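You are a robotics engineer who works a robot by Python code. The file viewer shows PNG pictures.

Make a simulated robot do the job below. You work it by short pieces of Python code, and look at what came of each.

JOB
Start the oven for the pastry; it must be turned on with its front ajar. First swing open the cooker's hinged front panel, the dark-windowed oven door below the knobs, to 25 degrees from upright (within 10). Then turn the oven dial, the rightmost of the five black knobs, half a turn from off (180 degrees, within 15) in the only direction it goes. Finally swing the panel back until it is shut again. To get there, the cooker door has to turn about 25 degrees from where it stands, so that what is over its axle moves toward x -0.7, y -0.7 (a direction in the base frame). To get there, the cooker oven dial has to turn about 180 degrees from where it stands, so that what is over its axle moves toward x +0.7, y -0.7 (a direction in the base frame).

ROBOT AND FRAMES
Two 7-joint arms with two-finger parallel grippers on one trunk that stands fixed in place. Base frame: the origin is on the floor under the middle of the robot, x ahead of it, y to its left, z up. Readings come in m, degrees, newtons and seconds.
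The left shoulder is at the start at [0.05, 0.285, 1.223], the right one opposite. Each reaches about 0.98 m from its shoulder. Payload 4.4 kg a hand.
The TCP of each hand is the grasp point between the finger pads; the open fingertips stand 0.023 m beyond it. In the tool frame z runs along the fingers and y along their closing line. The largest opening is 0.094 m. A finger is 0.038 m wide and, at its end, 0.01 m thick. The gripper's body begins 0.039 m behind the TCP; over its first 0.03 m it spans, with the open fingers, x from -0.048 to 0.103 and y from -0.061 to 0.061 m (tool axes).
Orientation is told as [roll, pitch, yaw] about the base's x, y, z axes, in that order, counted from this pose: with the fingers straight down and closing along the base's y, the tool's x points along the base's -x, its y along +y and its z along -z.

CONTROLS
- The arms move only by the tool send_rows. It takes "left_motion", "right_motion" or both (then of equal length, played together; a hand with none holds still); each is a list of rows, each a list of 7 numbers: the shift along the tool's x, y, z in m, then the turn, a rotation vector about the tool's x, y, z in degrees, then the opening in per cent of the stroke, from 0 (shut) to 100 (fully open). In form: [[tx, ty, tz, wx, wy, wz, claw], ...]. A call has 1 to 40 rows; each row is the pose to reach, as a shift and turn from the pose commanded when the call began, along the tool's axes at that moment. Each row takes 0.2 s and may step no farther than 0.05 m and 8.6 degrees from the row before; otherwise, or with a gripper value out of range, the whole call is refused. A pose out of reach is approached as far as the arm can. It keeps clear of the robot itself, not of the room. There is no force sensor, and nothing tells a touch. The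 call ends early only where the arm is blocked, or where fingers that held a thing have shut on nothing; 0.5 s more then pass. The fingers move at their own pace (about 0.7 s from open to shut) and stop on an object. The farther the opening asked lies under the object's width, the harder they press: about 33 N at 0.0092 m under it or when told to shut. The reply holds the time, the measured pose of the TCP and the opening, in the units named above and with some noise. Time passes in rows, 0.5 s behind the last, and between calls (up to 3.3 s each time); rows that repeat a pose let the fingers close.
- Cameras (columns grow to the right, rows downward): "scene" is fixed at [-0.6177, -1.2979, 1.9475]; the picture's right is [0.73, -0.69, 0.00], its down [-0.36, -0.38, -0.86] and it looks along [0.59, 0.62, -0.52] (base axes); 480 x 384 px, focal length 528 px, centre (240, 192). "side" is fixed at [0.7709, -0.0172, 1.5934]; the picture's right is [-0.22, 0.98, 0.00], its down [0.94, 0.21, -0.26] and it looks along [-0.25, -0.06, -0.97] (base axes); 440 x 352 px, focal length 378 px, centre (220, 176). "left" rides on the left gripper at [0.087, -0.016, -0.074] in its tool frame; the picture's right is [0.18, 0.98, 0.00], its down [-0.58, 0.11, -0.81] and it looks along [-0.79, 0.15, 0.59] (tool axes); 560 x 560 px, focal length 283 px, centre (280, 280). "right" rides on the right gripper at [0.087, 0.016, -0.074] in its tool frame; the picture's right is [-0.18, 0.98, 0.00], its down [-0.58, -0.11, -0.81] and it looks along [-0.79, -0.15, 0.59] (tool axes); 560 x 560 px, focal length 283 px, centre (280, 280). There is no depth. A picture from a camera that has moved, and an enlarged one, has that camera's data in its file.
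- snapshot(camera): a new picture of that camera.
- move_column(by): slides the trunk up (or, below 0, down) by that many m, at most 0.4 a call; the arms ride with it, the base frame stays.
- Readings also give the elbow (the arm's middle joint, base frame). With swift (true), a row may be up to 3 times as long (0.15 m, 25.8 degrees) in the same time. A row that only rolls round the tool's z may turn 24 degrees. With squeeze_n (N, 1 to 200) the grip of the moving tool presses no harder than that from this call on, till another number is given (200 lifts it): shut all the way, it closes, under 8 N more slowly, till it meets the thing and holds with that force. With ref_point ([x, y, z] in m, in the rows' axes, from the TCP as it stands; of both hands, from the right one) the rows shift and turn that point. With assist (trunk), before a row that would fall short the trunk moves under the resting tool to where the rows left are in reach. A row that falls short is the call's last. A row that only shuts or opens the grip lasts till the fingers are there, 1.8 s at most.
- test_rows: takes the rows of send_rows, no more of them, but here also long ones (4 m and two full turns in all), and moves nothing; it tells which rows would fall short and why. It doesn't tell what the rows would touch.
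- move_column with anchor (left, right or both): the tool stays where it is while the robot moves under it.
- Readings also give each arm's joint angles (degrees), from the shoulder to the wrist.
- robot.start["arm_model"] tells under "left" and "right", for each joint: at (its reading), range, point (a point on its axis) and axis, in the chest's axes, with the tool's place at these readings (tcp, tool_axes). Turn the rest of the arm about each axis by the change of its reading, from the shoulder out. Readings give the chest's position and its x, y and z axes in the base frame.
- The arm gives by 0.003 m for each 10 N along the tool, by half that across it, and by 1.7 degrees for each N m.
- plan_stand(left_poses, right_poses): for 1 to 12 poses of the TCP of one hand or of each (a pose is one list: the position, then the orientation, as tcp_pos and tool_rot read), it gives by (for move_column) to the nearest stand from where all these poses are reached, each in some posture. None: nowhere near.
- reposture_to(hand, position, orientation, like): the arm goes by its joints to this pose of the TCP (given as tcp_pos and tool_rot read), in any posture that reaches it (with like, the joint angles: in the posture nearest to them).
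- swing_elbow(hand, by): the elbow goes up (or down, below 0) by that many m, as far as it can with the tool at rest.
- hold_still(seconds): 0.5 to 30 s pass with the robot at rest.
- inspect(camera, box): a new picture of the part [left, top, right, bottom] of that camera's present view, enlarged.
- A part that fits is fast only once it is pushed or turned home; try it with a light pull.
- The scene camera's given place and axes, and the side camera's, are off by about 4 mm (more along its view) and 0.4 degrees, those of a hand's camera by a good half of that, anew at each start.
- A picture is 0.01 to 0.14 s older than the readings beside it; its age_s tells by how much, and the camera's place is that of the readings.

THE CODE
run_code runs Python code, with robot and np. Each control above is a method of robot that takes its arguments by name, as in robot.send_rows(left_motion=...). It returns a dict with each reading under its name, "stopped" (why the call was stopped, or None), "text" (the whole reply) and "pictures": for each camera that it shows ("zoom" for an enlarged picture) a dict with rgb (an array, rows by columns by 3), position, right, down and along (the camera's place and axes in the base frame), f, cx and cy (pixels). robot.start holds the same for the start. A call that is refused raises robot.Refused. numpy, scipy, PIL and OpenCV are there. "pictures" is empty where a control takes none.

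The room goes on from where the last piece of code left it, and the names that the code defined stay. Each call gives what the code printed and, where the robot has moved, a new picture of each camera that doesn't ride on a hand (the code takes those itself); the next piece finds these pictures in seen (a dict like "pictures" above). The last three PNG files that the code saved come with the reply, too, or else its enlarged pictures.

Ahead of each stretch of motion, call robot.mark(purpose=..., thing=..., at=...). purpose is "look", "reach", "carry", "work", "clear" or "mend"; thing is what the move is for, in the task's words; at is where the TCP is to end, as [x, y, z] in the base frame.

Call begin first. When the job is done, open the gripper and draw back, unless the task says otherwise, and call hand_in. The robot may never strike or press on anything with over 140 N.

Request:
begin()

```text
The code runs in /workdir/runs/start0.
time_s: 0.0
left_tcp_pos: [0.6593, 0.2003, 0.9719]
left_tool_rot: [0.0, 0.0, 0.0]
left_grip_width: 0.094
left_joint angles: [53.8, 24.7, -46.6, 87.2, 53.8, -110.5, 43.0]
left_elbow: [0.3726, 0.4482, 1.0045]
right_tcp_pos: [0.6152, -0.3493, 1.0243]
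right_tool_rot: [0.0, 0.0, 0.0]
right_grip_width: 0.0938
right_joint angles: [67.0, 51.1, -63.5, 97.7, -103.2, 99.8, -137.9]
right_elbow: [0.3085, -0.5995, 1.1246]
trunk travel left (down, up): [-0.303, 0.261]
chest position: [0.0009, -0.0001, 1.2235]
chest axes: [[1.0, 0.0004, 0.0], [-0.0004, 1.0, 0.0], [0.0, 0.0, 1.0]]
at 0 s; pictures: scene, side
```

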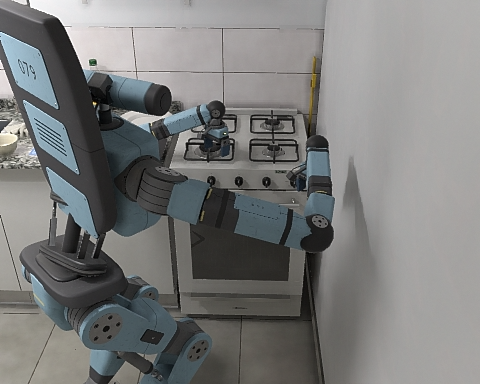

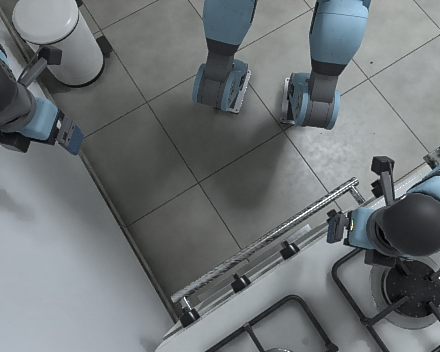

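```python
from PIL import Image
import json
print(robot.start.keys())
print(robot.start['arm_model'])
def save(p,name,scale=1):
    im=Image.fromarray(np.asarray(p['rgb']).astype(np.uint8))
    if scale!=1: im=im.resize((int(im.width*scale),int(im.height*scale)),Image.LANCZOS)
    im.save(name)
def info(p): return {k:(np.round(v,4).tolist() if k!='rgb' else v.shape) for k,v in p.items()}
L=robot.snapshot(camera='left');R=robot.snapshot(camera='right')
print(L['text'])
save(L['pictures']['left'],'l.png',1.5);save(R['pictures']['right'],'r.png',1.5)
print(info(L['pictures']['left']),info(R['pictures']['right']))
for k in robot.start['pictures']: print(k, info(robot.start['pictures'][k]))
```

```text
dict_keys(['stopped', 'text', 'time_s', 'left_tcp_pos', 'left_tool_rot', 'left_grip_width', 'left_joint angles', 'left_elbow', 'right_tcp_pos', 'right_tool_rot', 'right_grip_width', 'right_joint angles', 'right_elbow', 'trunk travel left (down, up)', 'chest position', 'chest axes', 'pictures', 'arm_model'])
{'left': {'at': [53.83, 24.67, -46.58, 87.23, 53.77, -110.46, 43.04], 'range': [[-66.0, 170.0], [-23.0, 147.0], [-147.0, 147.0], [2.0, 144.0], [-164.0, 164.0], [-115.0, 115.0], [-172.0, 172.0]], 'point': [[0.05, 0.2094, 0.0], [0.05, 0.285, 0.0], [0.1424, 0.3376, -0.0676], [0.3711, 0.4471, -0.2177], [0.4728, 0.3743, -0.184], [0.6592, 0.2004, -0.089], [0.6592, 0.2004, -0.144]], 'axis': [[0.0, -1.0, 0.0], [0.5901, 0.0, 0.8073], [-0.7336, -0.4174, 0.5363], [-0.1971, -0.6246, -0.7557], [-0.685, 0.6392, -0.3496], [-0.6822, -0.7311, 0.0001], [0.0, 0.0001, 1.0]], 'slides': [False, False, False, False, False, False, False], 'tcp': [0.6592, 0.2004, -0.251], 'tool_axes': [[-1.0, -0.0003, 0.0], [-0.0003, 1.0, -0.0001], [0.0, -0.0001, -1.0]]}, 'right': {'at': [66.95, 51.08, -63.48, 97.67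, -103.21, 99.79, -137.9], 'range': [[-66.0, 170.0], [-23.0, 147.0], [-147.0, 147.0], [2.0, 144.0], [-164.0, 164.0], [-115.0, 115.0], [-172.0, 172.0]], 'point': [[0.05, -0.2094, 0.0], [0.05, -0.285, 0.0], [0.1228, -0.383, -0.031], [0.3091, -0.6005, -0.1005], [0.4163, -0.5298, -0.0833], [0.6151, -0.35, -0.037], [0.6151, -0.35, -0.092]], 'axis': [[0.0, -1.0, 0.0], [-0.3915, 0.0, -0.9202], [0.5781, -0.778, -0.246], [0.0306, -0.2806, 0.9593], [0.7309, 0.661, 0.17], [-0.6707, 0.7417, 0.0], [0.0, 0.0001, -1.0]], 'slides': [False, False, False, False, False, False, False], 'tcp': [0.6151, -0.35, -0.199], 'tool_axes': [[-1.0, -0.0005, 0.0], [-0.0005, 1.0, 0.0001], [0.0, 0.0001, -1.0]]}}
taken
{'position': [0.5734, 0.1855, 1.0462], 'right': [-0.1847, 0.9828, 0.0004], 'down': [0.5818, 0.109, 0.806], 'along': [0.792, 0.1491, -0.5919], 'f': 283.4, 'cx': 280.0, 'cy': 280.0, 'age_s': 0.037, 'rgb': (560, 560, 3)} {'position': [0.5282, -0.3337, 1.098], 'right': [0.1836, 0.983, 0.0015], 'down': [0.5813, -0.1098, 0.8063], 'along': [0.7928, -0.1471, -0.5915], 'f': 283.4, 'cx': 280.0, 'cy': 280.0, 'age_s': 0.04, 'rgb': (560, 560, 3)}
scene {'position': [-0.6177, -1.2979, 1.9475], 'right': [0.7259, -0.6878, 0.0], 'down': [-0.3562, -0.3759, -0.8554], 'along': [0.5884, 0.6209, -0.5179], 'f': 527.5, 'cx': 240.0, 'cy': 192.0, 'age_s': 0.077, 'rgb': (384, 480, 3)}
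right {'position': [0.5282, -0.3337, 1.098], 'right': [0.1836, 0.983, 0.0015], 'down': [0.5813, -0.1098, 0.8063], 'along': [0.7928, -0.1471, -0.5915], 'f': 283.4, 'cx': 280.0, 'cy': 280.0, 'age_s': 0.04, 'rgb': (560, 560, 3)}
left {'position': [0.5734, 0.1855, 1.0462], 'right': [-0.1847, 0.9828, 0.0004], 'down': [0.5818, 0.109, 0.806], 'along': [0.792, 0.1491, -0.5919], 'f': 283.4, 'cx': 280.0, 'cy': 280.0, 'age_s': 0.037, 'rgb': (560, 560, 3)}
side {'position': [0.7709, -0.0172, 1.5934], 'right': [-0.2182, 0.9759, 0.0], 'down': [0.9432, 0.2109, -0.2568], 'along': [-0.2507, -0.0561, -0.9665], 'f': 378.0, 'cx': 220.0, 'cy': 176.0, 'age_s': 0.075, 'rgb': (352, 440, 3)}
at 0 s; pictures: l.png, r.png
```

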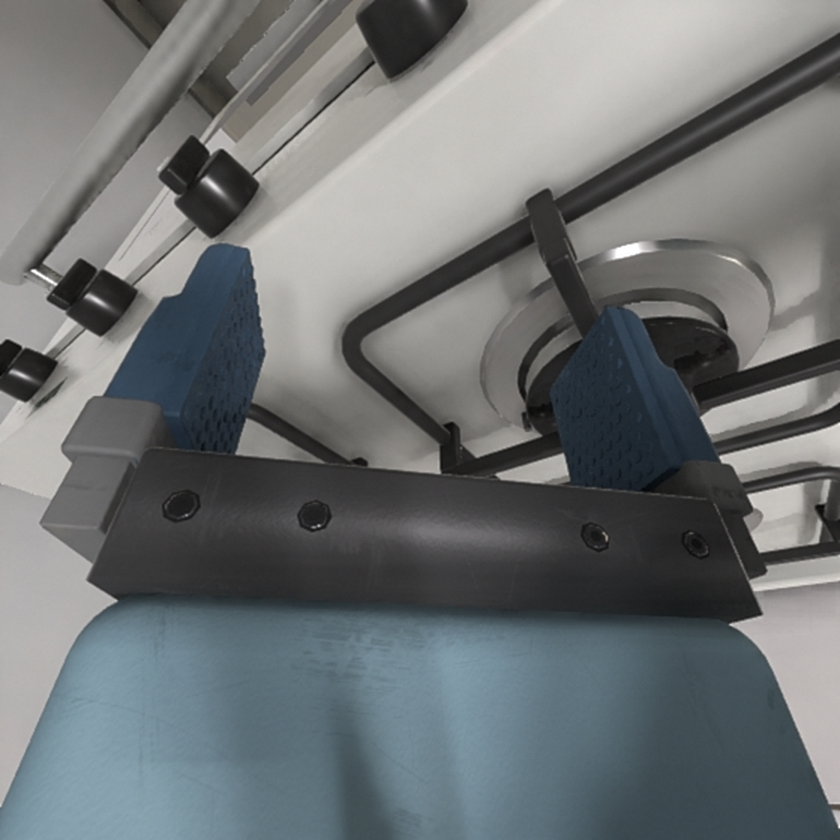

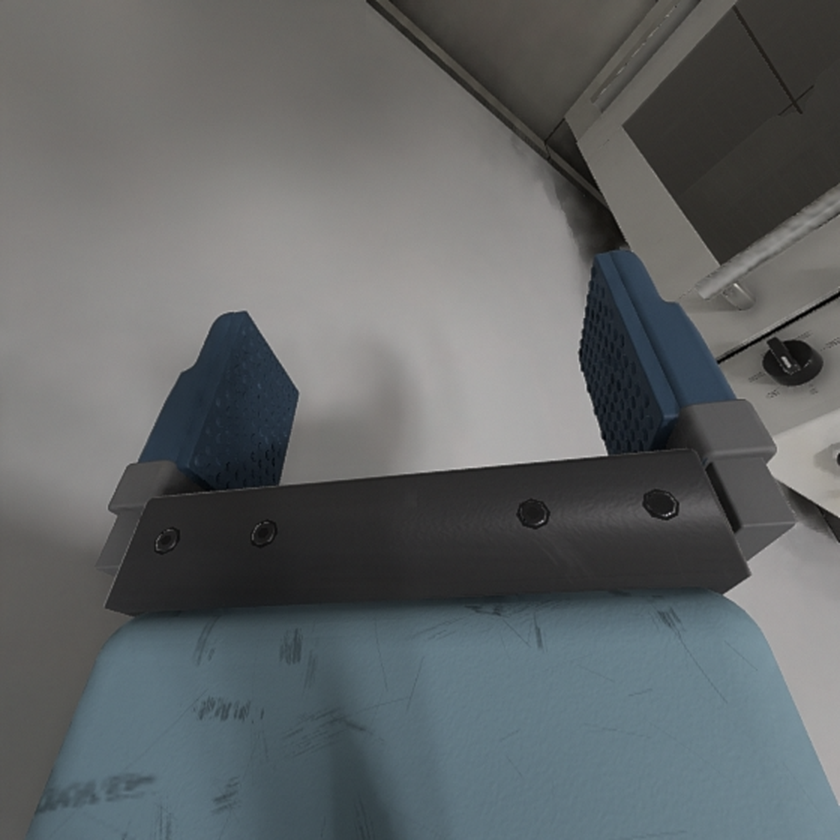

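```python
z1=robot.inspect(camera='scene',box=[160,140,340,330])['pictures']['zoom']
z2=robot.inspect(camera='side',box=[150,220,300,352])['pictures']['zoom']
z3=robot.inspect(camera='side',box=[280,130,440,280])['pictures']['zoom']
for i,z in enumerate([z1,z2,z3]):
    print(info(z)); save(z,f'z{i}.png')
```

```text
{'position': [-0.6177, -1.2979, 1.9475], 'right': [0.7259, -0.6878, 0.0], 'down': [-0.3562, -0.3759, -0.8554], 'along': [0.5884, 0.6209, -0.5179], 'f': 1066.1, 'cx': 219.8, 'cy': 105.1, 'age_s': 0.077, 'rgb': (384, 480, 3)}
{'position': [0.7709, -0.0172, 1.5934], 'right': [-0.2182, 0.9759, 0.0], 'down': [0.9432, 0.2109, -0.2568], 'along': [-0.2507, -0.0561, -0.9665], 'f': 1008.0, 'cx': 206.7, 'cy': -117.3, 'age_s': 0.075, 'rgb': (352, 440, 3)}
{'position': [0.7709, -0.0172, 1.5934], 'right': [-0.2182, 0.9759, 0.0], 'down': [0.9432, 0.2109, -0.2568], 'along': [-0.2507, -0.0561, -0.9665], 'f': 887.1, 'cx': -76.3, 'cy': 107.9, 'age_s': 0.075, 'rgb': (352, 440, 3)}
at 0 s; pictures: z0.png, z1.png, z2.png
```

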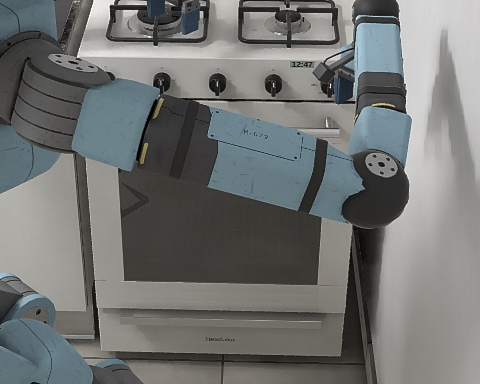

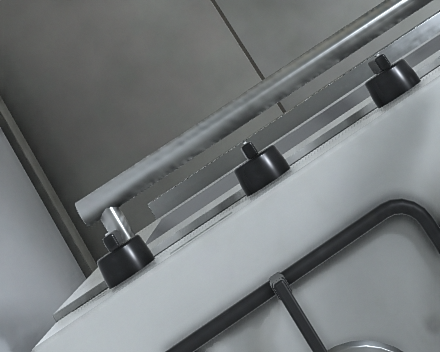

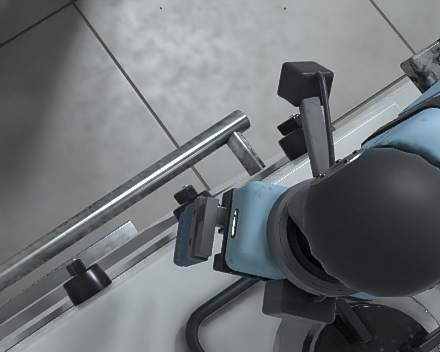

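```python
P={}
def zoom(cam,box,name,scale=2):
    z=robot.inspect(camera=cam,box=box)['pictures']['zoom']; P[name]=z; save(z,name+'.png',scale); print(name,info(z)); return z
zoom('right',[450,160,560,290],'rk',1.5)
zoom('left',[0,150,110,280],'lk',1.5)
zoom('side',[160,280,230,336],'sk',2)
```

```text
rk {'position': [0.5282, -0.3337, 1.098], 'right': [0.1836, 0.983, 0.0015], 'down': [0.5813, -0.1098, 0.8063], 'along': [0.7928, -0.1471, -0.5915], 'f': 1220.6, 'cx': -646.2, 'cy': 516.9, 'age_s': 0.04, 'rgb': (560, 560, 3)}
lk {'position': [0.5734, 0.1855, 1.0462], 'right': [-0.1847, 0.9828, 0.0004], 'down': [0.5818, 0.109, 0.806], 'along': [0.792, 0.1491, -0.5919], 'f': 1220.6, 'cx': 1206.2, 'cy': 560.0, 'age_s': 0.037, 'rgb': (560, 560, 3)}
sk {'position': [0.7709, -0.0172, 1.5934], 'right': [-0.2182, 0.9759, 0.0], 'down': [0.9432, 0.2109, -0.2568], 'along': [-0.2507, -0.0561, -0.9665], 'f': 2376.1, 'cx': 377.1, 'cy': -653.7, 'age_s': 0.075, 'rgb': (352, 440, 3)}
at 0 s; pictures: rk.png, lk.png, sk.png
```

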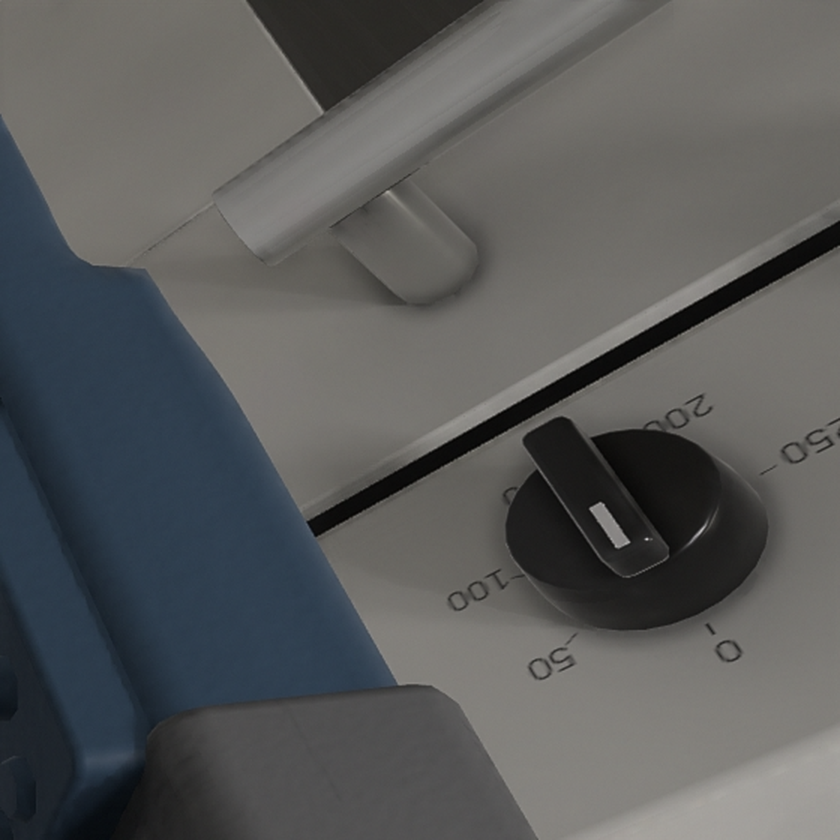

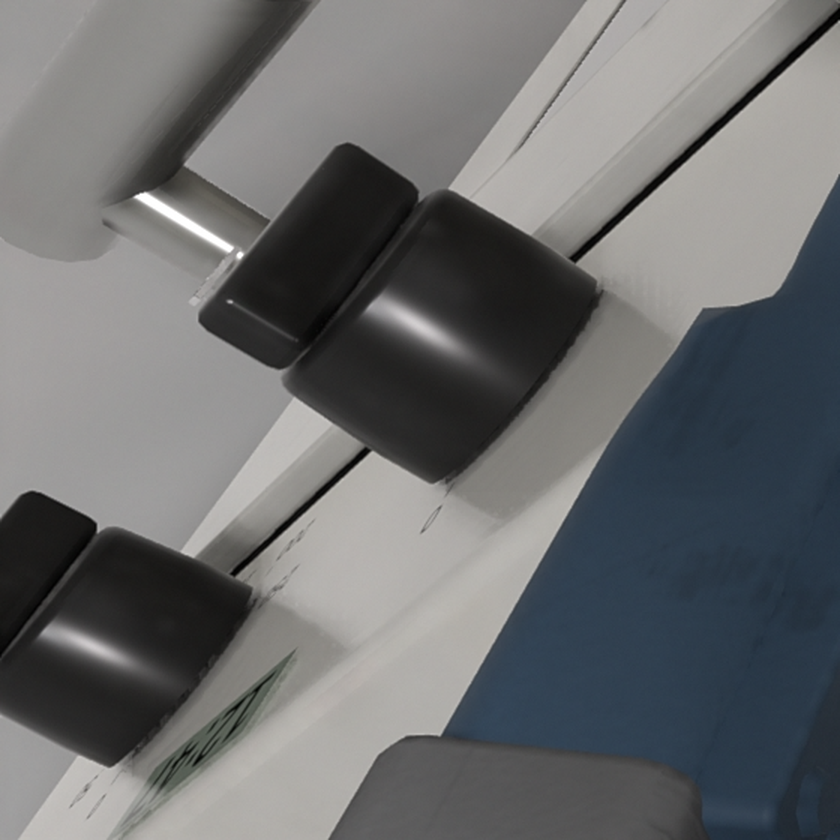

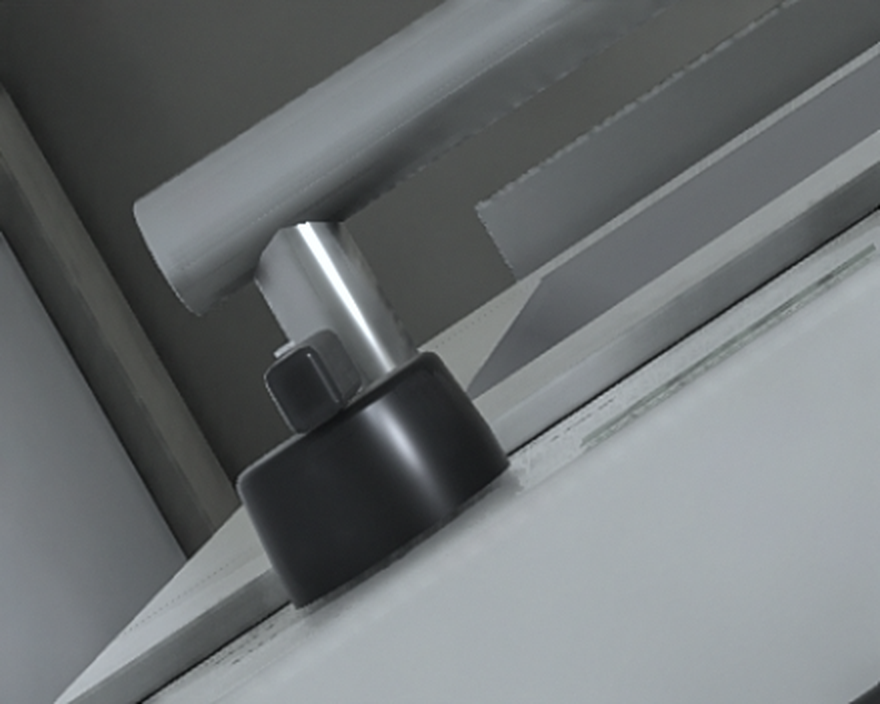

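```python
P['L0']=L['pictures']['left'];P['R0']=R['pictures']['right'];P['scene0']=robot.start['pictures']['scene'];P['side0']=robot.start['pictures']['side']
P['z0']=z1;P['z1']=z2;P['z2']=z3
def ray(p,u,v):
    d=np.array(p['along'])+np.array(p['right'])*(u-p['cx'])/p['f']+np.array(p['down'])*(v-p['cy'])/p['f']
    return np.array(p['position'],float),d/np.linalg.norm(d)
def tri(obs):
    A=np.zeros((3,3));b=np.zeros(3);rs=[]
    for n,u,v,s in obs:
        o,d=ray(P[n],u/s,v/s);M=np.eye(3)-np.outer(d,d);A+=M;b+=M@o;rs.append((o,d))
    x=np.linalg.solve(A,b)
    return x,[round(float(np.linalg.norm(np.cross(x-o,d))),4) for o,d in rs]
def proj(p,X):
    X=np.atleast_2d(X)-np.array(p['position']);z=X@np.array(p['along'])
    return np.c_[p['cx']+p['f']*(X@np.array(p['right']))/z,p['cy']+p['f']*(X@np.array(p['down']))/z]
def onplane(n,u,v,s,nrm,c):
    o,d=ray(P[n],u/s,v/s);nrm=np.array(nrm,float);return o+d*(c-o@nrm)/(d@nrm)
np.set_printoptions(precision=4,suppress=True)
print('mark',tri([('rk',610,526,1.5),('sk',284,349,2)]))
print('handle end',tri([('rk',242,228,1.5),('sk',163,258,2)]))
print('handle end 3',tri([('rk',242,228,1.5),('sk',163,258,2),('z0',340,132,1)]))
print('knob4 bar top front',tri([('lk',215,305,1.5),('z1',248,145,1)]))
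print('knob4 bar top front',tri([('lk',215,305,1.5),('z1',248,145,1),('z0',273,85,1)]))
zoom('scene',[170,240,320,330],'sb',2)
zoom('scene',[170,150,330,230],'st',2)
zoom('right',[330,0,560,200],'rd',1.5)
```

```text
mark (array([ 0.8424, -0.0742,  0.8449]), [0.0012, 0.0012])
handle end (array([ 0.842 , -0.1052,  0.7447]), [0.0011, 0.0011])
handle end 3 (array([ 0.8442, -0.108 ,  0.7477]), [0.0033, 0.005, 0.008])
knob4 bar top front (array([0.7602, 0.0102, 0.8492]), [0.0007, 0.0007])
knob4 bar top front (array([0.7633, 0.0073, 0.8468]), [0.001, 0.0044, 0.0048])
sb {'position': [-0.6177, -1.2979, 1.9475], 'right': [0.7259, -0.6878, 0.0], 'down': [-0.3562, -0.3759, -0.8554], 'along': [0.5884, 0.6209, -0.5179], 'f': 1688.1, 'cx': 224.0, 'cy': -105.6, 'age_s': 0.077, 'rgb': (384, 480, 3)}
st {'position': [-0.6177, -1.2979, 1.9475], 'right': [0.7259, -0.6878, 0.0], 'down': [-0.3562, -0.3759, -0.8554], 'along': [0.5884, 0.6209, -0.5179], 'f': 1582.5, 'cx': 210.0, 'cy': 198.0, 'age_s': 0.077, 'rgb': (384, 480, 3)}
rd {'position': [0.5282, -0.3337, 1.098], 'right': [0.1836, 0.983, 0.0015], 'down': [0.5813, -0.1098, 0.8063], 'along': [0.7928, -0.1471, -0.5915], 'f': 689.9, 'cx': -121.7, 'cy': 681.7, 'age_s': 0.04, 'rgb': (560, 560, 3)}
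at 0 s; pictures: sb.png, st.png, rd.png
```

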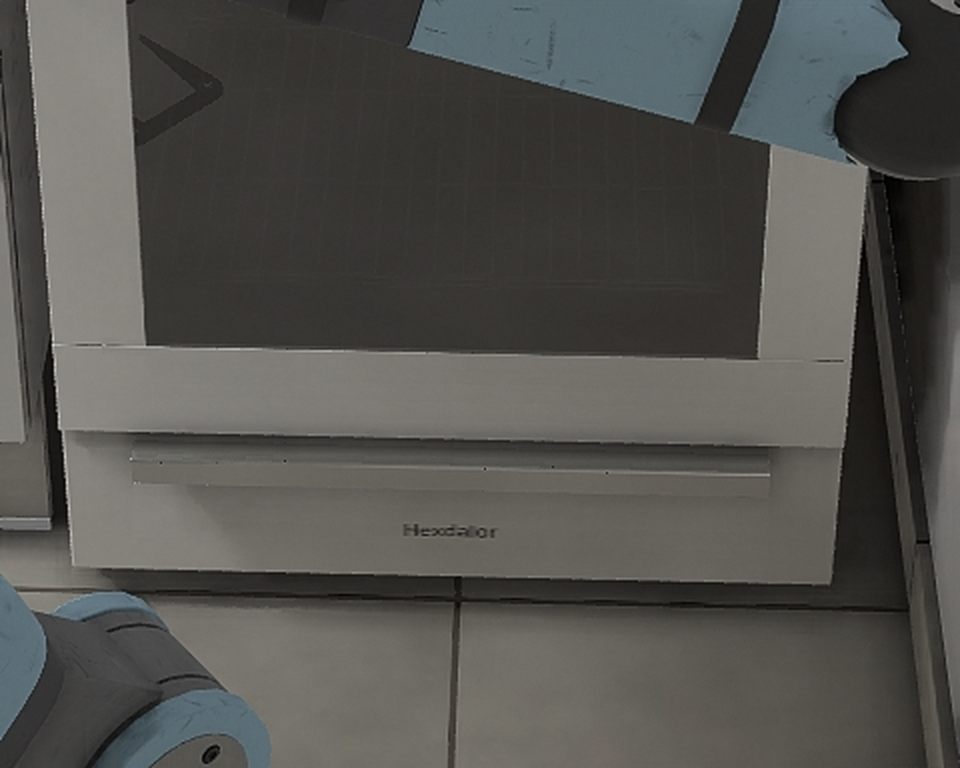

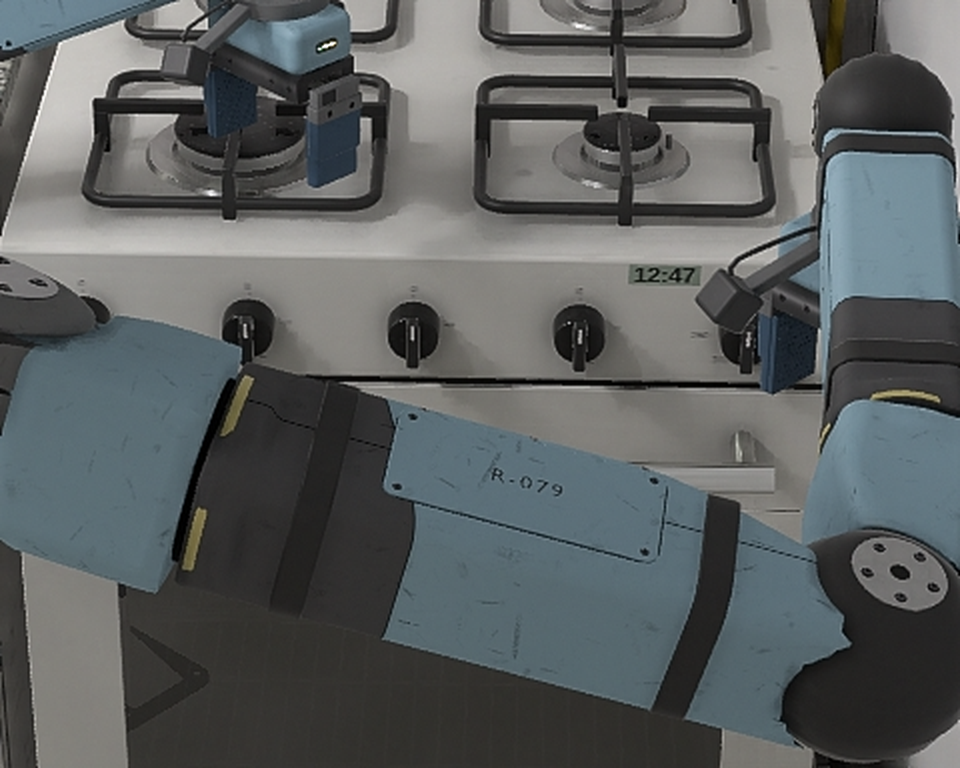

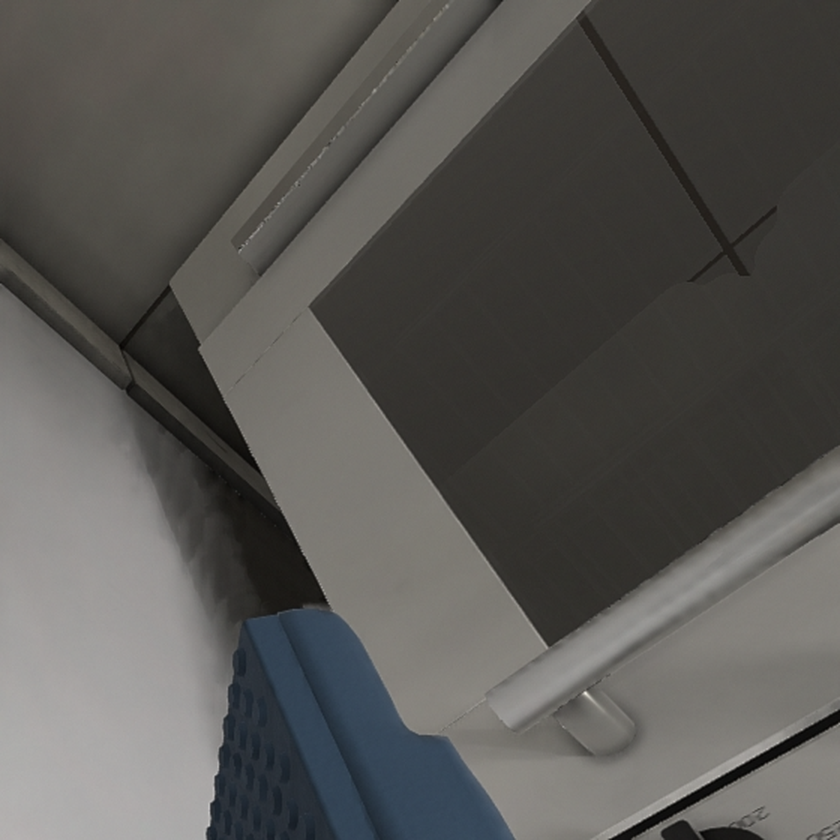

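```python
Z=[0,0,1]
hr=onplane('sk',163,258,2,Z,0.745);hl=onplane('z2',242,120,1,Z,0.745)
print(hr,hl,np.linalg.norm(hr-hl)); e=(hr-hl)/np.linalg.norm(hr-hl); print(e,np.degrees(np.arctan2(e[1],e[0])))
print('door BR',tri([('rd',199,348,1.5),('sb',843,447,2)]))
print('win BR',tri([('rd',309,306,1.5),('sb',757,358,2)]))
print('body BR',tri([('rd',169,283,1.5),('sb',831,584,2)]))
print('win TR',tri([('rd',548,645,1.5),('sk',548,278,2)]))
print('post base',tri([('rk',440,270,1.5),('st',742,440,2)]))
print('drawer handle',tri([('rd',238,252,1.5),('sb',770,474,2),('sk',477,207,2)]))
# wall skirting on floor
for u,v in [(128,225),(85,152),(178,322)]: print('floor/wall side',onplane('side0',u,v,1,Z,0))
print('floor/wall scene',onplane('sb',907,610,2,Z,0),onplane('sb',922,760,2,Z,0))
print('floor/wall right',onplane('rd',122,347,1.5,Z,0),onplane('rd',0,240,1.5,Z,0))
print('tile line',onplane('sb',160,592,2,Z,0),onplane('sb',907,609,2,Z,0))
for u,v in [(379,62),(248,147),(110,241)]: print('knob',onplane('z1',u,v,1,Z,0.849))
for u,v in [(74,268),(186,195),(288,126)]: print('knob',onplane('z2',u,v,1,Z,0.849))
```

```text
[ 0.8412 -0.1044  0.745 ] [0.4944 0.2425 0.745 ] 0.4905543811063047
[ 0.707  -0.7072  0.    ] -45.00688217718131
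door BR (array([ 0.9158, -0.107 ,  0.2056]), [0.0037, 0.0037])
win BR (array([ 0.8647, -0.06  ,  0.2944]), [0.004, 0.004])
body BR (array([ 0.9245, -0.0991,  0.0535]), [0.0039, 0.0039])
win TR (array([ 0.8445, -0.0525,  0.69  ]), [0.0154, 0.0154])
post base (array([ 0.8537, -0.0704,  0.7591]), [0.0046, 0.0046])
drawer handle (array([ 0.8576, -0.0821,  0.1986]), [0.0014, 0.0066, 0.0052])
floor/wall side [ 0.6508 -0.4416  0.    ]
floor/wall side [ 0.3808 -0.7182  0.    ]
floor/wall side [ 0.977  -0.1414  0.    ]
floor/wall scene [ 0.9931 -0.1284  0.    ] [ 0.8808 -0.2369 -0.    ]
floor/wall right [ 0.9874 -0.1235  0.    ] [ 0.8808 -0.2337  0.    ]
tile line [0.5748 0.2953 0.    ] [ 0.9939 -0.1277  0.    ]
knob [0.6825 0.0918 0.849 ]
knob [0.762 0.011 0.849]
knob [ 0.8451 -0.0698  0.849 ]
knob [0.6846 0.0911 0.849 ]
knob [0.6038 0.1728 0.849 ]
knob [0.525  0.2501 0.849 ]
at 0 s; pictures: none, as the robot has not moved
```

```python
from scipy.spatial.transform import Rotation as Ro, Slerp
from scipy.optimize import least_squares
E=np.array([1,-1,0])/2**.5;N=np.array([1,1,0])/2**.5;U=np.array([0,0,1.])
def W(a,d,z): return a*E+d*N+z*U
def C(p): p=np.array(p);return np.array([p@E,p@N,p[2]])
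R0=np.diag([-1.,1,-1])
def Rof(rpy): return Ro.from_euler('xyz',rpy,degrees=True).as_matrix()@R0
def rpy(R): return Ro.from_matrix(R@R0.T).as_euler('xyz',degrees=True)
def rot(ax,deg): return Ro.from_rotvec(np.array(ax)*np.radians(deg)).as_matrix()
def Rleft(t,s=-1):
    z=N*np.cos(np.radians(t))-U*np.sin(np.radians(t));x=s*E;return np.c_[x,np.cross(z,x),z]
def Rknob(phi): # phi: clockwise angle of tool x from up, seen from the front
    x=rot(N,phi)@U;return np.c_[x,np.cross(N,x),N]
# geometry from side cam
for nm,u,v,z in [('kb base L',298,607,.835),('kb base R',510,463,.835),('kb front L',236,478,.835),('kb front R',430,349,.835),('bar fl',263,372,.853),('bar fr',308,342,.853),('bar bl',300,434,.853),('door top front',133,638,.80),('door top back',150,695,.80),('handle e1',135,205,.745),('handle e2',192,316,.745)]:
    print(nm,C(onplane('sk',u,v,2,Z,z)))
for nm,u,v,d in [('bar front top',640,572,.543),('bar front top2',637,552,.543),('bar front bottom',545,425,.543),('0 tick',711,629,.579),('door top front',560,368,.568),('panel bottom',560,405,.579),('post',440,268,.568)]:
    print(nm,C(onplane('rk',u,v,1.5,N,d)))
for nm,u,v,d in [('door BR',199,348,.568),('winBR',309,306,.568)]:
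    print(nm,C(onplane('rd',u,v,1.5,N,d)))
for nm,u,v,d in [('door BR',843,447,.568),('door BL',60,430,.568),('winBR',757,358,.568)]:
    print(nm,C(onplane('sb',u,v,2,N,d)))
AM=robot.start['arm_model']
def fk(h,q,chest=np.array([0.0,0,1.223])):
    m=AM[h];R=np.eye(3);t=np.zeros(3);pts=[]
    for i in range(7):
        p=np.array(m['point'][i]);ax=np.array(m['axis'][i]);ax=ax/np.linalg.norm(ax)
        pts.append(R@p+t+chest)
        Ri=rot(ax,q[i]-m['at'][i]);t=t+R@(p-Ri@p);R=R@Ri
    return R@np.array(m['tcp'])+t+chest,R@np.array(m['tool_axes']).T,pts
def ik(h,p,R,q0,chest=np.array([0.0,0,1.223])):
    rg=np.array(AM[h]['range']);q0=np.clip(q0,rg[:,0]+.01,rg[:,1]-.01)
    def f(q):
        pp,RR,_=fk(h,q,chest);return np.r_[(pp-p)*10,Ro.from_matrix(RR@R.T).as_rotvec()*2,np.radians(q-q0)*0.02]
    r=least_squares(f,q0,bounds=(rg[:,0],rg[:,1]));return r.x,np.linalg.norm(r.fun[:6])
def rows_from(p0,Rc,poses):
    return [list(map(float,np.r_[Rc.T@(p-p0),np.degrees(Ro.from_matrix(Rc.T@R).as_rotvec()),g])) for p,R,g in poses]
cur={h:(np.array(robot.start[h+'_tcp_pos']),Rof(robot.start[h+'_tool_rot'])) for h in['left','right']}
HINGE=W(0,0.58,0.21)
def doorpose(p,R,ang):
    Q=rot(E,ang);return HINGE+Q@(p-HINGE),Q@R
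print('check',C(doorpose(W(.28,.521,.745),np.eye(3),25)[0]))
for t in (30,40):
  for a in (.26,.34):
    g=W(a,.521,.745);Rg=Rleft(t)
    poses=[(W(a,.44,.97),Rleft(70),60),(g-0.07*Rg[:,2],Rg,60),(g,Rg,60)]+[(*doorpose(g,Rg,x),60) for x in (12,25)]
    print(t,a,robot.test_rows(left_motion=rows_from(*cur['left'],poses))['text'])
for ph in(-180,-135,-90):
    k=W(.648,.533,.835)
    poses=[(W(.648,.45,.92),Rknob(ph),40),(k,Rknob(ph),40)]+[(k,Rknob(ph+x),40) for x in(45,90,135,180)]
    r=robot.test_rows(right_motion=rows_from(*cur['right'],poses));print(ph,r['text'])
print(r.keys())
```

```text
kb base L [0.665  0.5757 0.835 ]
kb base R [0.6277 0.5755 0.835 ]
kb front L [0.6636 0.5552 0.835 ]
kb front R [0.6294 0.5552 0.835 ]
bar fl [0.6502 0.5442 0.853 ]
bar fr [0.6424 0.5442 0.853 ]
bar bl [0.65   0.5545 0.853 ]
door top front [0.6941 0.5678 0.8   ]
door top back [0.696  0.5764 0.8   ]
handle e1 [0.6683 0.5111 0.745 ]
handle e2 [0.6693 0.5317 0.745 ]
bar front top [0.6497 0.543  0.8572]
bar front top2 [0.6483 0.543  0.853 ]
bar front bottom [0.6485 0.543  0.8172]
0 tick [0.6492 0.579  0.8545]
door top front [0.6431 0.568  0.7888]
panel bottom [0.6478 0.579  0.7895]
post [0.65   0.568  0.7474]
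door BR [0.7185 0.568  0.2135]
winBR [0.6497 0.568  0.297 ]
door BR [0.7264 0.568  0.2094]
door BL [0.1361 0.568  0.212 ]
winBR [0.6578 0.568  0.295 ]
check [0.28   0.3004 0.6699]
30 0.26 left hand would fall short: row 5 (row 5: joint 3, 6 at its end (1 is at the shoulder); short by 0.06 m and 6.0 degrees; the last pose is in reach with the trunk moved by 0.1 m; with assist the robot looks for a place from which the rows are in reach)
30 0.34 left hand would fall short: row 5 (row 5: the arm would meet the robot's body; short by 0.015 m and 2.0 degrees; another posture of the arm reaches the last pose; with assist the robot looks for a place from which the rows are in reach)
40 0.26 every row is in reach
40 0.34 every row is in reach
-180 every row is in reach
-135 right hand would fall short: row 6 (row 6: joint 3, 5 at its end (1 is at the shoulder); short by 0.002 m and 231.0 degrees; another posture of the arm reaches the last pose; with assist the robot looks for a place from which the rows are in reach)
-90 right hand would fall short: row 2, 3, 5, 6 (row 2: joint 7 at its end (1 is at the shoulder); short by 0.069 m and 0.0 degrees; another posture of the arm reaches the last pose; with assist the robot looks for a place from which the rows are in reach)
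dict_keys(['stopped', 'text', 'right hand would fall short', 'pictures'])
at 0 s; pictures: scene, side
```

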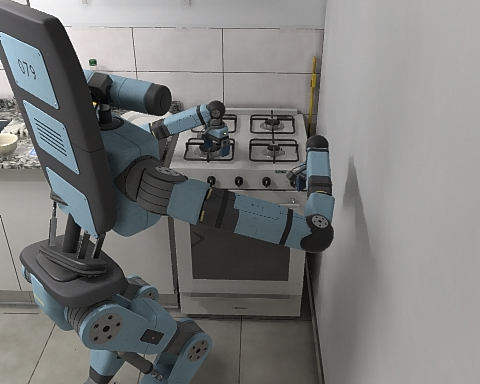

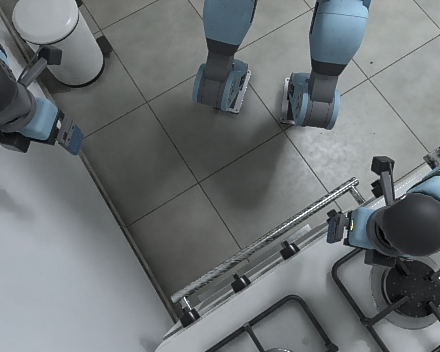

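```python
from scipy.interpolate import CubicSpline,PchipInterpolator
from scipy.spatial.transform import RotationSpline
def path(way,dp=0.03,dr=6.5,ease=True):
    ps=np.array([w[0] for w in way]);Rs=Ro.from_matrix(np.array([w[1] for w in way]));gs=[w[2] for w in way]
    seg=[max(np.linalg.norm(ps[i+1]-ps[i])/dp,np.degrees((Rs[i+1]*Rs[i].inv()).magnitude())/dr,1e-3) for i in range(len(way)-1)]
    s=np.r_[0,np.cumsum(seg)];cs=CubicSpline(s,ps,bc_type='natural');sl=Slerp(s,Rs)
    n=int(np.ceil(s[-1]))+(2 if ease else 0)
    v=np.ones(n)
    if ease and n>=4: v[0]=v[-1]=.35;v[1]=v[-2]=.75
    ss=np.clip(np.cumsum(v)/v.sum()*s[-1],0,s[-1])
    return [(cs(x),sl(x).as_matrix(),float(np.interp(x,s,gs))) for x in ss]
def sim(h,poses,q,every=3,chest=np.array([0,0,1.223])):
    for i,(p,R,g) in enumerate(poses):
        q,er=ik(h,p,R,np.array(q,float),chest)
        if i%every==0 or i==len(poses)-1:
            pts=fk(h,q,chest)[2];print(i,'tcp',C(p).round(3),'q',q.round(0),'elb',C(pts[3]).round(2),'wr',C(pts[5]).round(2),round(er,3))
    return q
TL=43;AL=.36
gL=W(AL,.521,.746);RgL=Rleft(TL)
wayL=[(*cur['left'],100),(W(.335,.50,.965),Slerp([0,1],Ro.from_matrix([cur['left'][1],RgL]))(.4).as_matrix(),80),(W(.355,.45,.86),RgL,55),(gL-0.065*RgL[:,2],RgL,50)]
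pL=path(wayL)
full=pL+[(gL,RgL,50)]+[(*doorpose(gL,RgL,x),0) for x in np.arange(2.5,25.1,2.5)]
print(len(pL));sim('left',full,robot.start['left_joint angles'],2)
print(robot.test_rows(left_motion=rows_from(*cur['left'],full))['text'])
k=W(.648,.531,.836)
print(C(cur['right'][0]))
wayR=[(*cur['right'],100),(W(.648,.44,.96),rot(E,-20)@Rknob(-180),50),(W(.648,.49,.85),Rknob(-180),35),(k,Rknob(-180),35)]
pR=path(wayR)+[(k,Rknob(-180+x),0) for x in np.arange(15,181,15)]
sim('right',pR,robot.start['right_joint angles'],2)
print(len(pR),robot.test_rows(right_motion=rows_from(*cur['right'],pR))['text'])
```

```text
15
0 tcp [0.325 0.598 0.972] q [  54.   24.  -48.   89.   53. -111.   43.] elb [-0.05  0.58  1.01] wr [0.33 0.59 1.13] 0.0
2 tcp [0.329 0.55  0.973] q [  55.   23.  -54.   94.   48. -114.   43.] elb [-0.04  0.57  1.01] wr [0.34 0.52 1.13] 0.0
4 tcp [0.335 0.503 0.966] q [  59.   22.  -65.   98.   46. -115.   44.] elb [-0.02  0.58  1.03] wr [0.35 0.45 1.12] 0.0
6 tcp [0.341 0.469 0.946] q [  62.   20.  -75.  100.   42. -115.   43.] elb [0.   0.58 1.04] wr [0.35 0.39 1.09] 0.0
8 tcp [0.348 0.45  0.914] q [  63.   17.  -84.   99.   35. -114.   39.] elb [0.02 0.57 1.04] wr [0.36 0.35 1.04] 0.0
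10 tcp [0.354 0.448 0.871] q [  64.   15.  -93.   95.   28. -111.   35.] elb [0.03 0.56 1.04] wr [0.36 0.33 0.99] 0.0
12 tcp [0.358 0.462 0.82 ] q [  62.   14.  -97.   90.   24. -105.   34.] elb [0.03 0.55 1.03] wr [0.36 0.34 0.93] 0.0
14 tcp [0.36  0.473 0.79 ] q [  61.   14.  -98.   86.   23. -101.   34.] elb [0.03 0.55 1.02] wr [0.36 0.35 0.9 ] 0.0
16 tcp [0.36  0.498 0.743] q [  58.   13. -100.   78.   19.  -96.   35.] elb [0.03 0.54 1.  ] wr [0.36 0.37 0.85] 0.0
18 tcp [0.36  0.452 0.734] q [  57.    9. -103.   78.   16. -102.   39.] elb [0.05 0.51 0.99] wr [0.36 0.32 0.83] 0.0
20 tcp [0.36  0.406 0.721] q [  54.    4. -106.   75.   13. -107.   42.] elb [0.07 0.48 0.97] wr [0.36 0.27 0.8 ] 0.0
22 tcp [0.36  0.363 0.703] q [  51.   -2. -109.   71.   10. -111.   44.] elb [0.08 0.44 0.96] wr [0.36 0.22 0.77] 0.0
24 tcp [0.36  0.32  0.683] q [  48.   -8. -112.   64.    7. -114.   46.] elb [0.1  0.4  0.94] wr [0.36 0.17 0.74] 0.0
25 tcp [0.36  0.3   0.671] q [  46.  -11. -114.   59.    6. -115.   47.] elb [0.1  0.37 0.93] wr [0.36 0.15 0.72] 0.0
every row is in reach
[0.682  0.188  1.0243]
0 tcp [0.681 0.196 1.026] q [  67.   51.  -63.   98. -104.   98. -138.] elb [ 0.64 -0.2   1.12] wr [0.68 0.19 1.19] 0.0
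2 tcp [0.675 0.238 1.036] q [  67.   48.  -62.   98. -108.   91. -142.] elb [ 0.64 -0.18  1.12] wr [0.66 0.21 1.19] 0.0
4 tcp [0.668 0.284 1.044] q [  67.   45.  -61.   98. -112.   82. -146.] elb [ 0.64 -0.17  1.11] wr [0.65 0.23 1.19] 0.0
6 tcp [0.662 0.327 1.047] q [  65.   42.  -61.   96. -116.   72. -151.] elb [ 0.64 -0.15  1.1 ] wr [0.64 0.24 1.18] 0.0
8 tcp [0.656 0.366 1.04 ] q [  63.   40.  -60.   94. -119.   60. -157.] elb [ 0.63 -0.13  1.08] wr [0.64 0.26 1.16] 0.0
10 tcp [0.652 0.4   1.022] q [  59.   37.  -60.   91. -121.   47. -164.] elb [ 0.62 -0.12  1.06] wr [0.64 0.27 1.12] 0.0
12 tcp [0.649 0.427 0.99 ] q [  61.   37.  -69.   86. -118.   28. -172.] elb [ 0.62 -0.12  1.06] wr [0.64 0.28 1.06] 0.0
14 tcp [0.648 0.446 0.94 ] q [  68.   36.  -89.   79. -113.    2. -172.] elb [ 0.63 -0.1   1.09] wr [0.65 0.29 0.99] 0.0
16 tcp [0.648 0.464 0.883] q [  64.   30.  -93.   68. -117.  -15. -170.] elb [ 0.61 -0.06  1.06] wr [0.65 0.3  0.9 ] 0.0
18 tcp [0.648 0.5   0.845] q [  62.   20.  -96.   53. -121.  -29. -164.] elb [ 0.58 -0.01  1.03] wr [0.65 0.34 0.84] 0.0
20 tcp [0.648 0.531 0.836] q [  63.   14.  -98.   43. -122.  -31. -159.] elb [0.55 0.03 1.03] wr [0.65 0.37 0.84] 0.0
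22 tcp [0.648 0.531 0.836] q [  64.   14. -102.   43. -118.  -32. -130.] elb [0.56 0.04 1.04] wr [0.65 0.37 0.84] 0.0
24 tcp [0.648 0.531 0.836] q [  65.   14. -105.   43. -114.  -34. -101.] elb [0.56 0.04 1.05] wr [0.65 0.37 0.84] 0.0
26 tcp [0.648 0.531 0.836] q [  66.   13. -108.   43. -111.  -35.  -72.] elb [0.56 0.04 1.05] wr [0.65 0.37 0.84] 0.0
28 tcp [0.648 0.531 0.836] q [  67.   13. -110.   43. -108.  -35.  -43.] elb [0.56 0.05 1.06] wr [0.65 0.37 0.84] 0.0
30 tcp [0.648 0.531 0.836] q [  68.   13. -113.   43. -106.  -36.  -13.] elb [0.56 0.05 1.06] wr [0.65 0.37 0.84] 0.0
32 tcp [0.648 0.531 0.836] q [  69.   13. -115.   43. -104.  -37.   17.] elb [0.56 0.05 1.06] wr [0.65 0.37 0.84] 0.0
33 every row is in reach
at 0 s; pictures: scene, side
```

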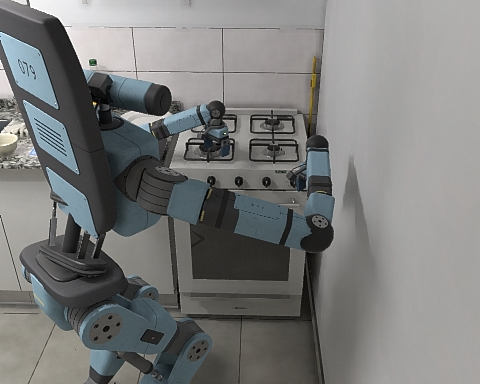

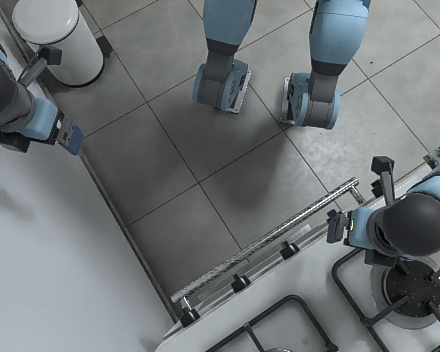

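```python
TL=43;AL=.375
gL=W(AL,.521,.746);RgL=Rleft(TL)
wayL=[(*cur['left'],100),(W(.35,.50,.962),Slerp([0,1],Ro.from_matrix([cur['left'][1],RgL]))(.35).as_matrix(),80),(W(.372,.45,.86),Slerp([0,1],Ro.from_matrix([cur['left'][1],RgL]))(.85).as_matrix(),55),(gL-0.06*RgL[:,2],RgL,50)]
pL=path(wayL)
full=pL+[(gL,RgL,50)]+[(*doorpose(gL,RgL,x),0) for x in np.arange(2.5,25.1,2.5)]
t=robot.test_rows(left_motion=rows_from(*cur['left'],full))['text'];print(t)
def go(h,poses,**kw):
    r=robot.send_rows(**{h+'_motion':rows_from(*cur[h],poses)},**kw)
    if r['stopped'] is None: cur[h]=(poses[-1][0],poses[-1][1])
    else: cur[h]=(np.array(r[h+'_tcp_pos']),Rof(r[h+'_tool_rot']))
    print(r['text']);print('stopped',r['stopped'],'C',C(r[h+'_tcp_pos']),'target',C(poses[-1][0]),'rot err',np.degrees(Ro.from_matrix(poses[-1][1].T@Rof(r[h+'_tool_rot'])).as_rotvec()))
    return r
def snap(cam,name,s=1.5):
    P[name]=robot.snapshot(camera=cam)['pictures'][cam];save(P[name],name+'.png',s)
if 'every row' in t:
    robot.mark(purpose='reach',thing='oven door handle',at=gL.tolist())
    r=go('left',pL)
    snap('left','L1')
```

```text
every row is in reach
time_s: 3.5
left_tcp_pos: [0.6014, 0.073, 0.7866]
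left_tool_rot: [46.9, 0.0, -44.7]
left_grip_width: 0.0461
left_joint angles: [70.2, 9.9, -110.9, 82.7, 35.4, -95.3, 42.5]
left_elbow: [0.4416, 0.3401, 1.0725]
right_tcp_pos: [0.6152, -0.3492, 1.0243]
right_tool_rot: [0.0, 0.0, 0.1]
right_grip_width: 0.0938
right_joint angles: [67.0, 51.0, -63.5, 97.7, -103.2, 99.9, -137.9]
right_elbow: [0.3083, -0.6009, 1.1222]
left joints allow a turn about the tool's z of: [230.0, -180.0]
trunk travel left (down, up): [-0.303, 0.261]
chest position: [0.0002, 0.0004, 1.222]
chest axes: [[1.0, 0.0, 0.0], [0.0, 1.0, 0.0], [0.0, 0.0, 1.0]]
stopped None C [0.3736 0.4769 0.7866] target [0.375  0.4771 0.7869] rot err [ 0.1     0.2192 -0.2048]
at 4 s; pictures: scene, side, L1.png
```

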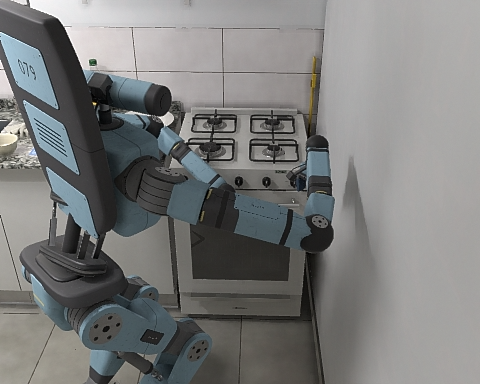

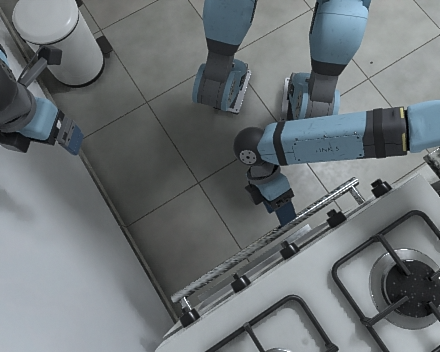

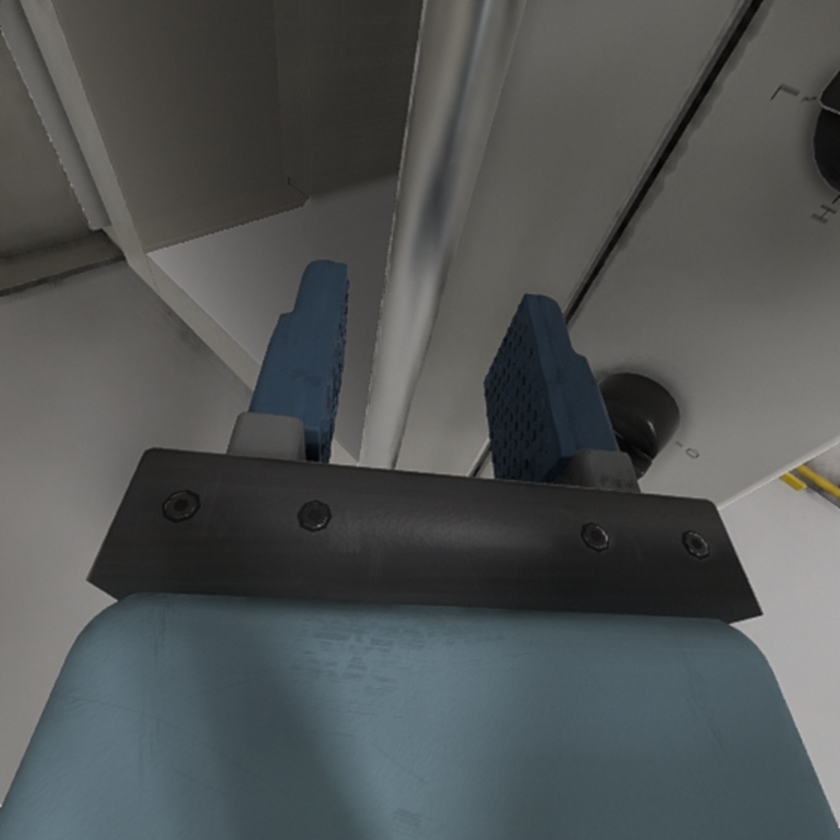

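```python
obs=[('L1',422,0,1.5),('L1',397,200,1.5),('L1',362,450,1.5),('L1',528,0,1.5),('L1',470,200,1.5),('L1',399,450,1.5),
('rk',214,192,1.5),('rk',487,0,1.5),('rk',272,265,1.5),('rk',672,0,1.5),
('sk',135,205,2),('sk',445,0,2),('sk',195,316,2),('sk',678,0,2),
('lk',320,0,1.5),('lk',185,165,1.5),('lk',85,0,1.5),('L0',190,0,1.5),('L0',100,128,1.5)]
def res(x):
    out=[]
    for n,u,v,s in obs:
        o,d=ray(P[n],u/s,v/s);m=np.cross(d,E);m/=np.linalg.norm(m)
        out.append(abs((W(0,x[0],x[1])-o)@m)-x[2])
    return out
f=least_squares(res,[.521,.746,.01]);print(f.x,np.round(f.fun,4))
print('door bottom',C(tri([('L1',127,262,1.5),('rd',199,348,1.5),('sb',843,447,2)])[0]),'win',C(tri([('L1',146,253,1.5),('rd',309,306,1.5),('sb',757,358,2)])[0]))
```

```text
[0.521  0.7442 0.0108] [ 0.0015  0.0007  0.0001  0.0004 -0.     -0.0005 -0.0007 -0.0007  0.0004
  0.0005 -0.0009 -0.0004  0.0001  0.0003 -0.0008 -0.0004  0.0018  0.0002
 -0.0015]
door bottom [0.7223 0.5753 0.1979] win [0.6536 0.5742 0.2873]
at 4 s; pictures: none, as the robot has not moved
```

```python
gL=W(AL,.521,.7447)
robot.mark(purpose='reach',thing='oven door handle',at=gL.tolist())
p0=cur['left'][0]
poses=[(p0+(gL-p0)*s,RgL,50) for s in(.2,.5,.78,.94,1)]+[(gL,RgL,0)]
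r=go('left',poses)
snap('left','L2')
```

```text
time_s: 5.5
left_tcp_pos: [0.6333, 0.1032, 0.7442]
left_tool_rot: [46.9, 0.1, -45.0]
left_grip_width: 0.0217
left_joint angles: [67.6, 10.7, -111.9, 75.1, 32.9, -88.1, 40.0]
left_elbow: [0.4318, 0.3452, 1.0567]
right_tcp_pos: [0.6153, -0.3494, 1.0242]
right_tool_rot: [0.0, 0.0, 0.0]
right_grip_width: 0.0938
right_joint angles: [67.0, 51.0, -63.5, 97.7, -103.2, 99.9, -137.9]
right_elbow: [0.3083, -0.6009, 1.1222]
left joints allow a turn about the tool's z of: [230.0, -180.0]
trunk travel left (down, up): [-0.303, 0.261]
chest position: [0.0004, 0.0003, 1.2219]
chest axes: [[1.0, 0.0, -0.0002], [0.0, 1.0, 0.0001], [0.0002, -0.0001, 1.0]]
stopped None C [0.3748 0.5208 0.7442] target [0.375  0.521  0.7447] rot err [0.1    0.0683 0.0731]
at 6 s; pictures: scene, side, L2.png
```

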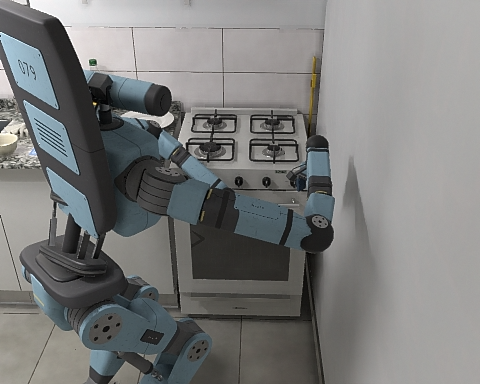

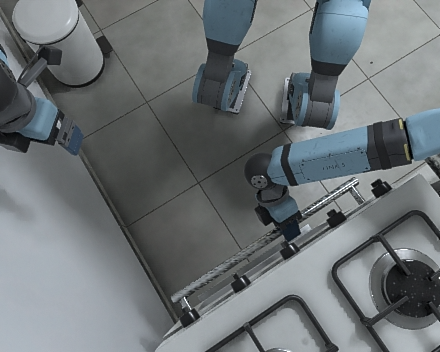

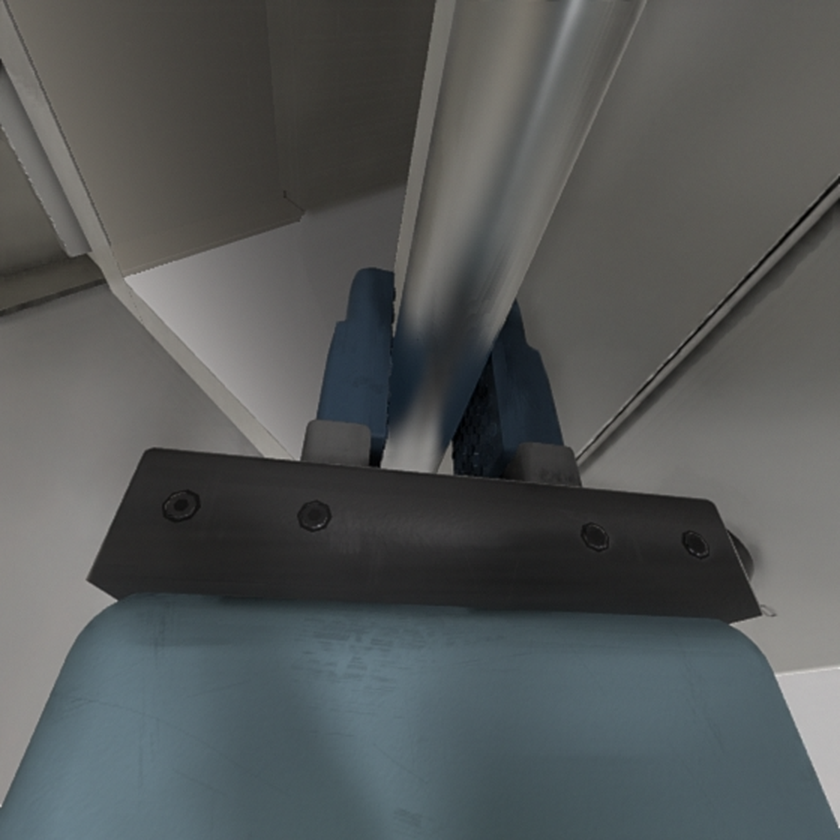

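```python
HINGE=W(0,0.58,0.21)
angs=[0.5,1.6,3.2,5.2,7.5,10,12.5,15,17.5,19.8,21.8,23.4,24.5,25]
poses=[(*doorpose(gL,RgL,x),0) for x in angs]
t=robot.test_rows(left_motion=rows_from(*cur['left'],poses))['text'];print(t)
if 'every row' in t:
    robot.mark(purpose='work',thing='oven door',at=poses[-1][0].tolist())
    r=go('left',poses)
    snap('left','L3');snap('right','R3')
```

```text
every row is in reach
time_s: 8.6
left_tcp_pos: [0.4769, -0.0539, 0.6722]
left_tool_rot: [72.7, 0.1, -44.7]
left_grip_width: 0.0219
left_joint angles: [51.4, -15.8, -125.0, 55.5, 21.1, -112.1, 52.9]
left_elbow: [0.3557, 0.1552, 0.9674]
right_tcp_pos: [0.6134, -0.3498, 1.0252]
right_tool_rot: [0.0, -0.1, 0.0]
right_grip_width: 0.0938
right_joint angles: [67.0, 51.0, -63.5, 97.7, -103.2, 99.8, -137.9]
right_elbow: [0.3083, -0.6009, 1.1222]
left joints allow a turn about the tool's z of: [80.0, -140.0]
trunk travel left (down, up): [-0.303, 0.261]
chest position: [-0.0022, 0.0011, 1.2216]
chest axes: [[1.0, 0.0, 0.0011], [0.0, 1.0, 0.0001], [-0.0011, -0.0001, 1.0]]
stopped None C [0.3753 0.2991 0.6722] target [0.375  0.3006 0.6697] rot err [-0.6997  0.3162  0.0043]
at 9 s; pictures: scene, side, L3.png, R3.png
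```

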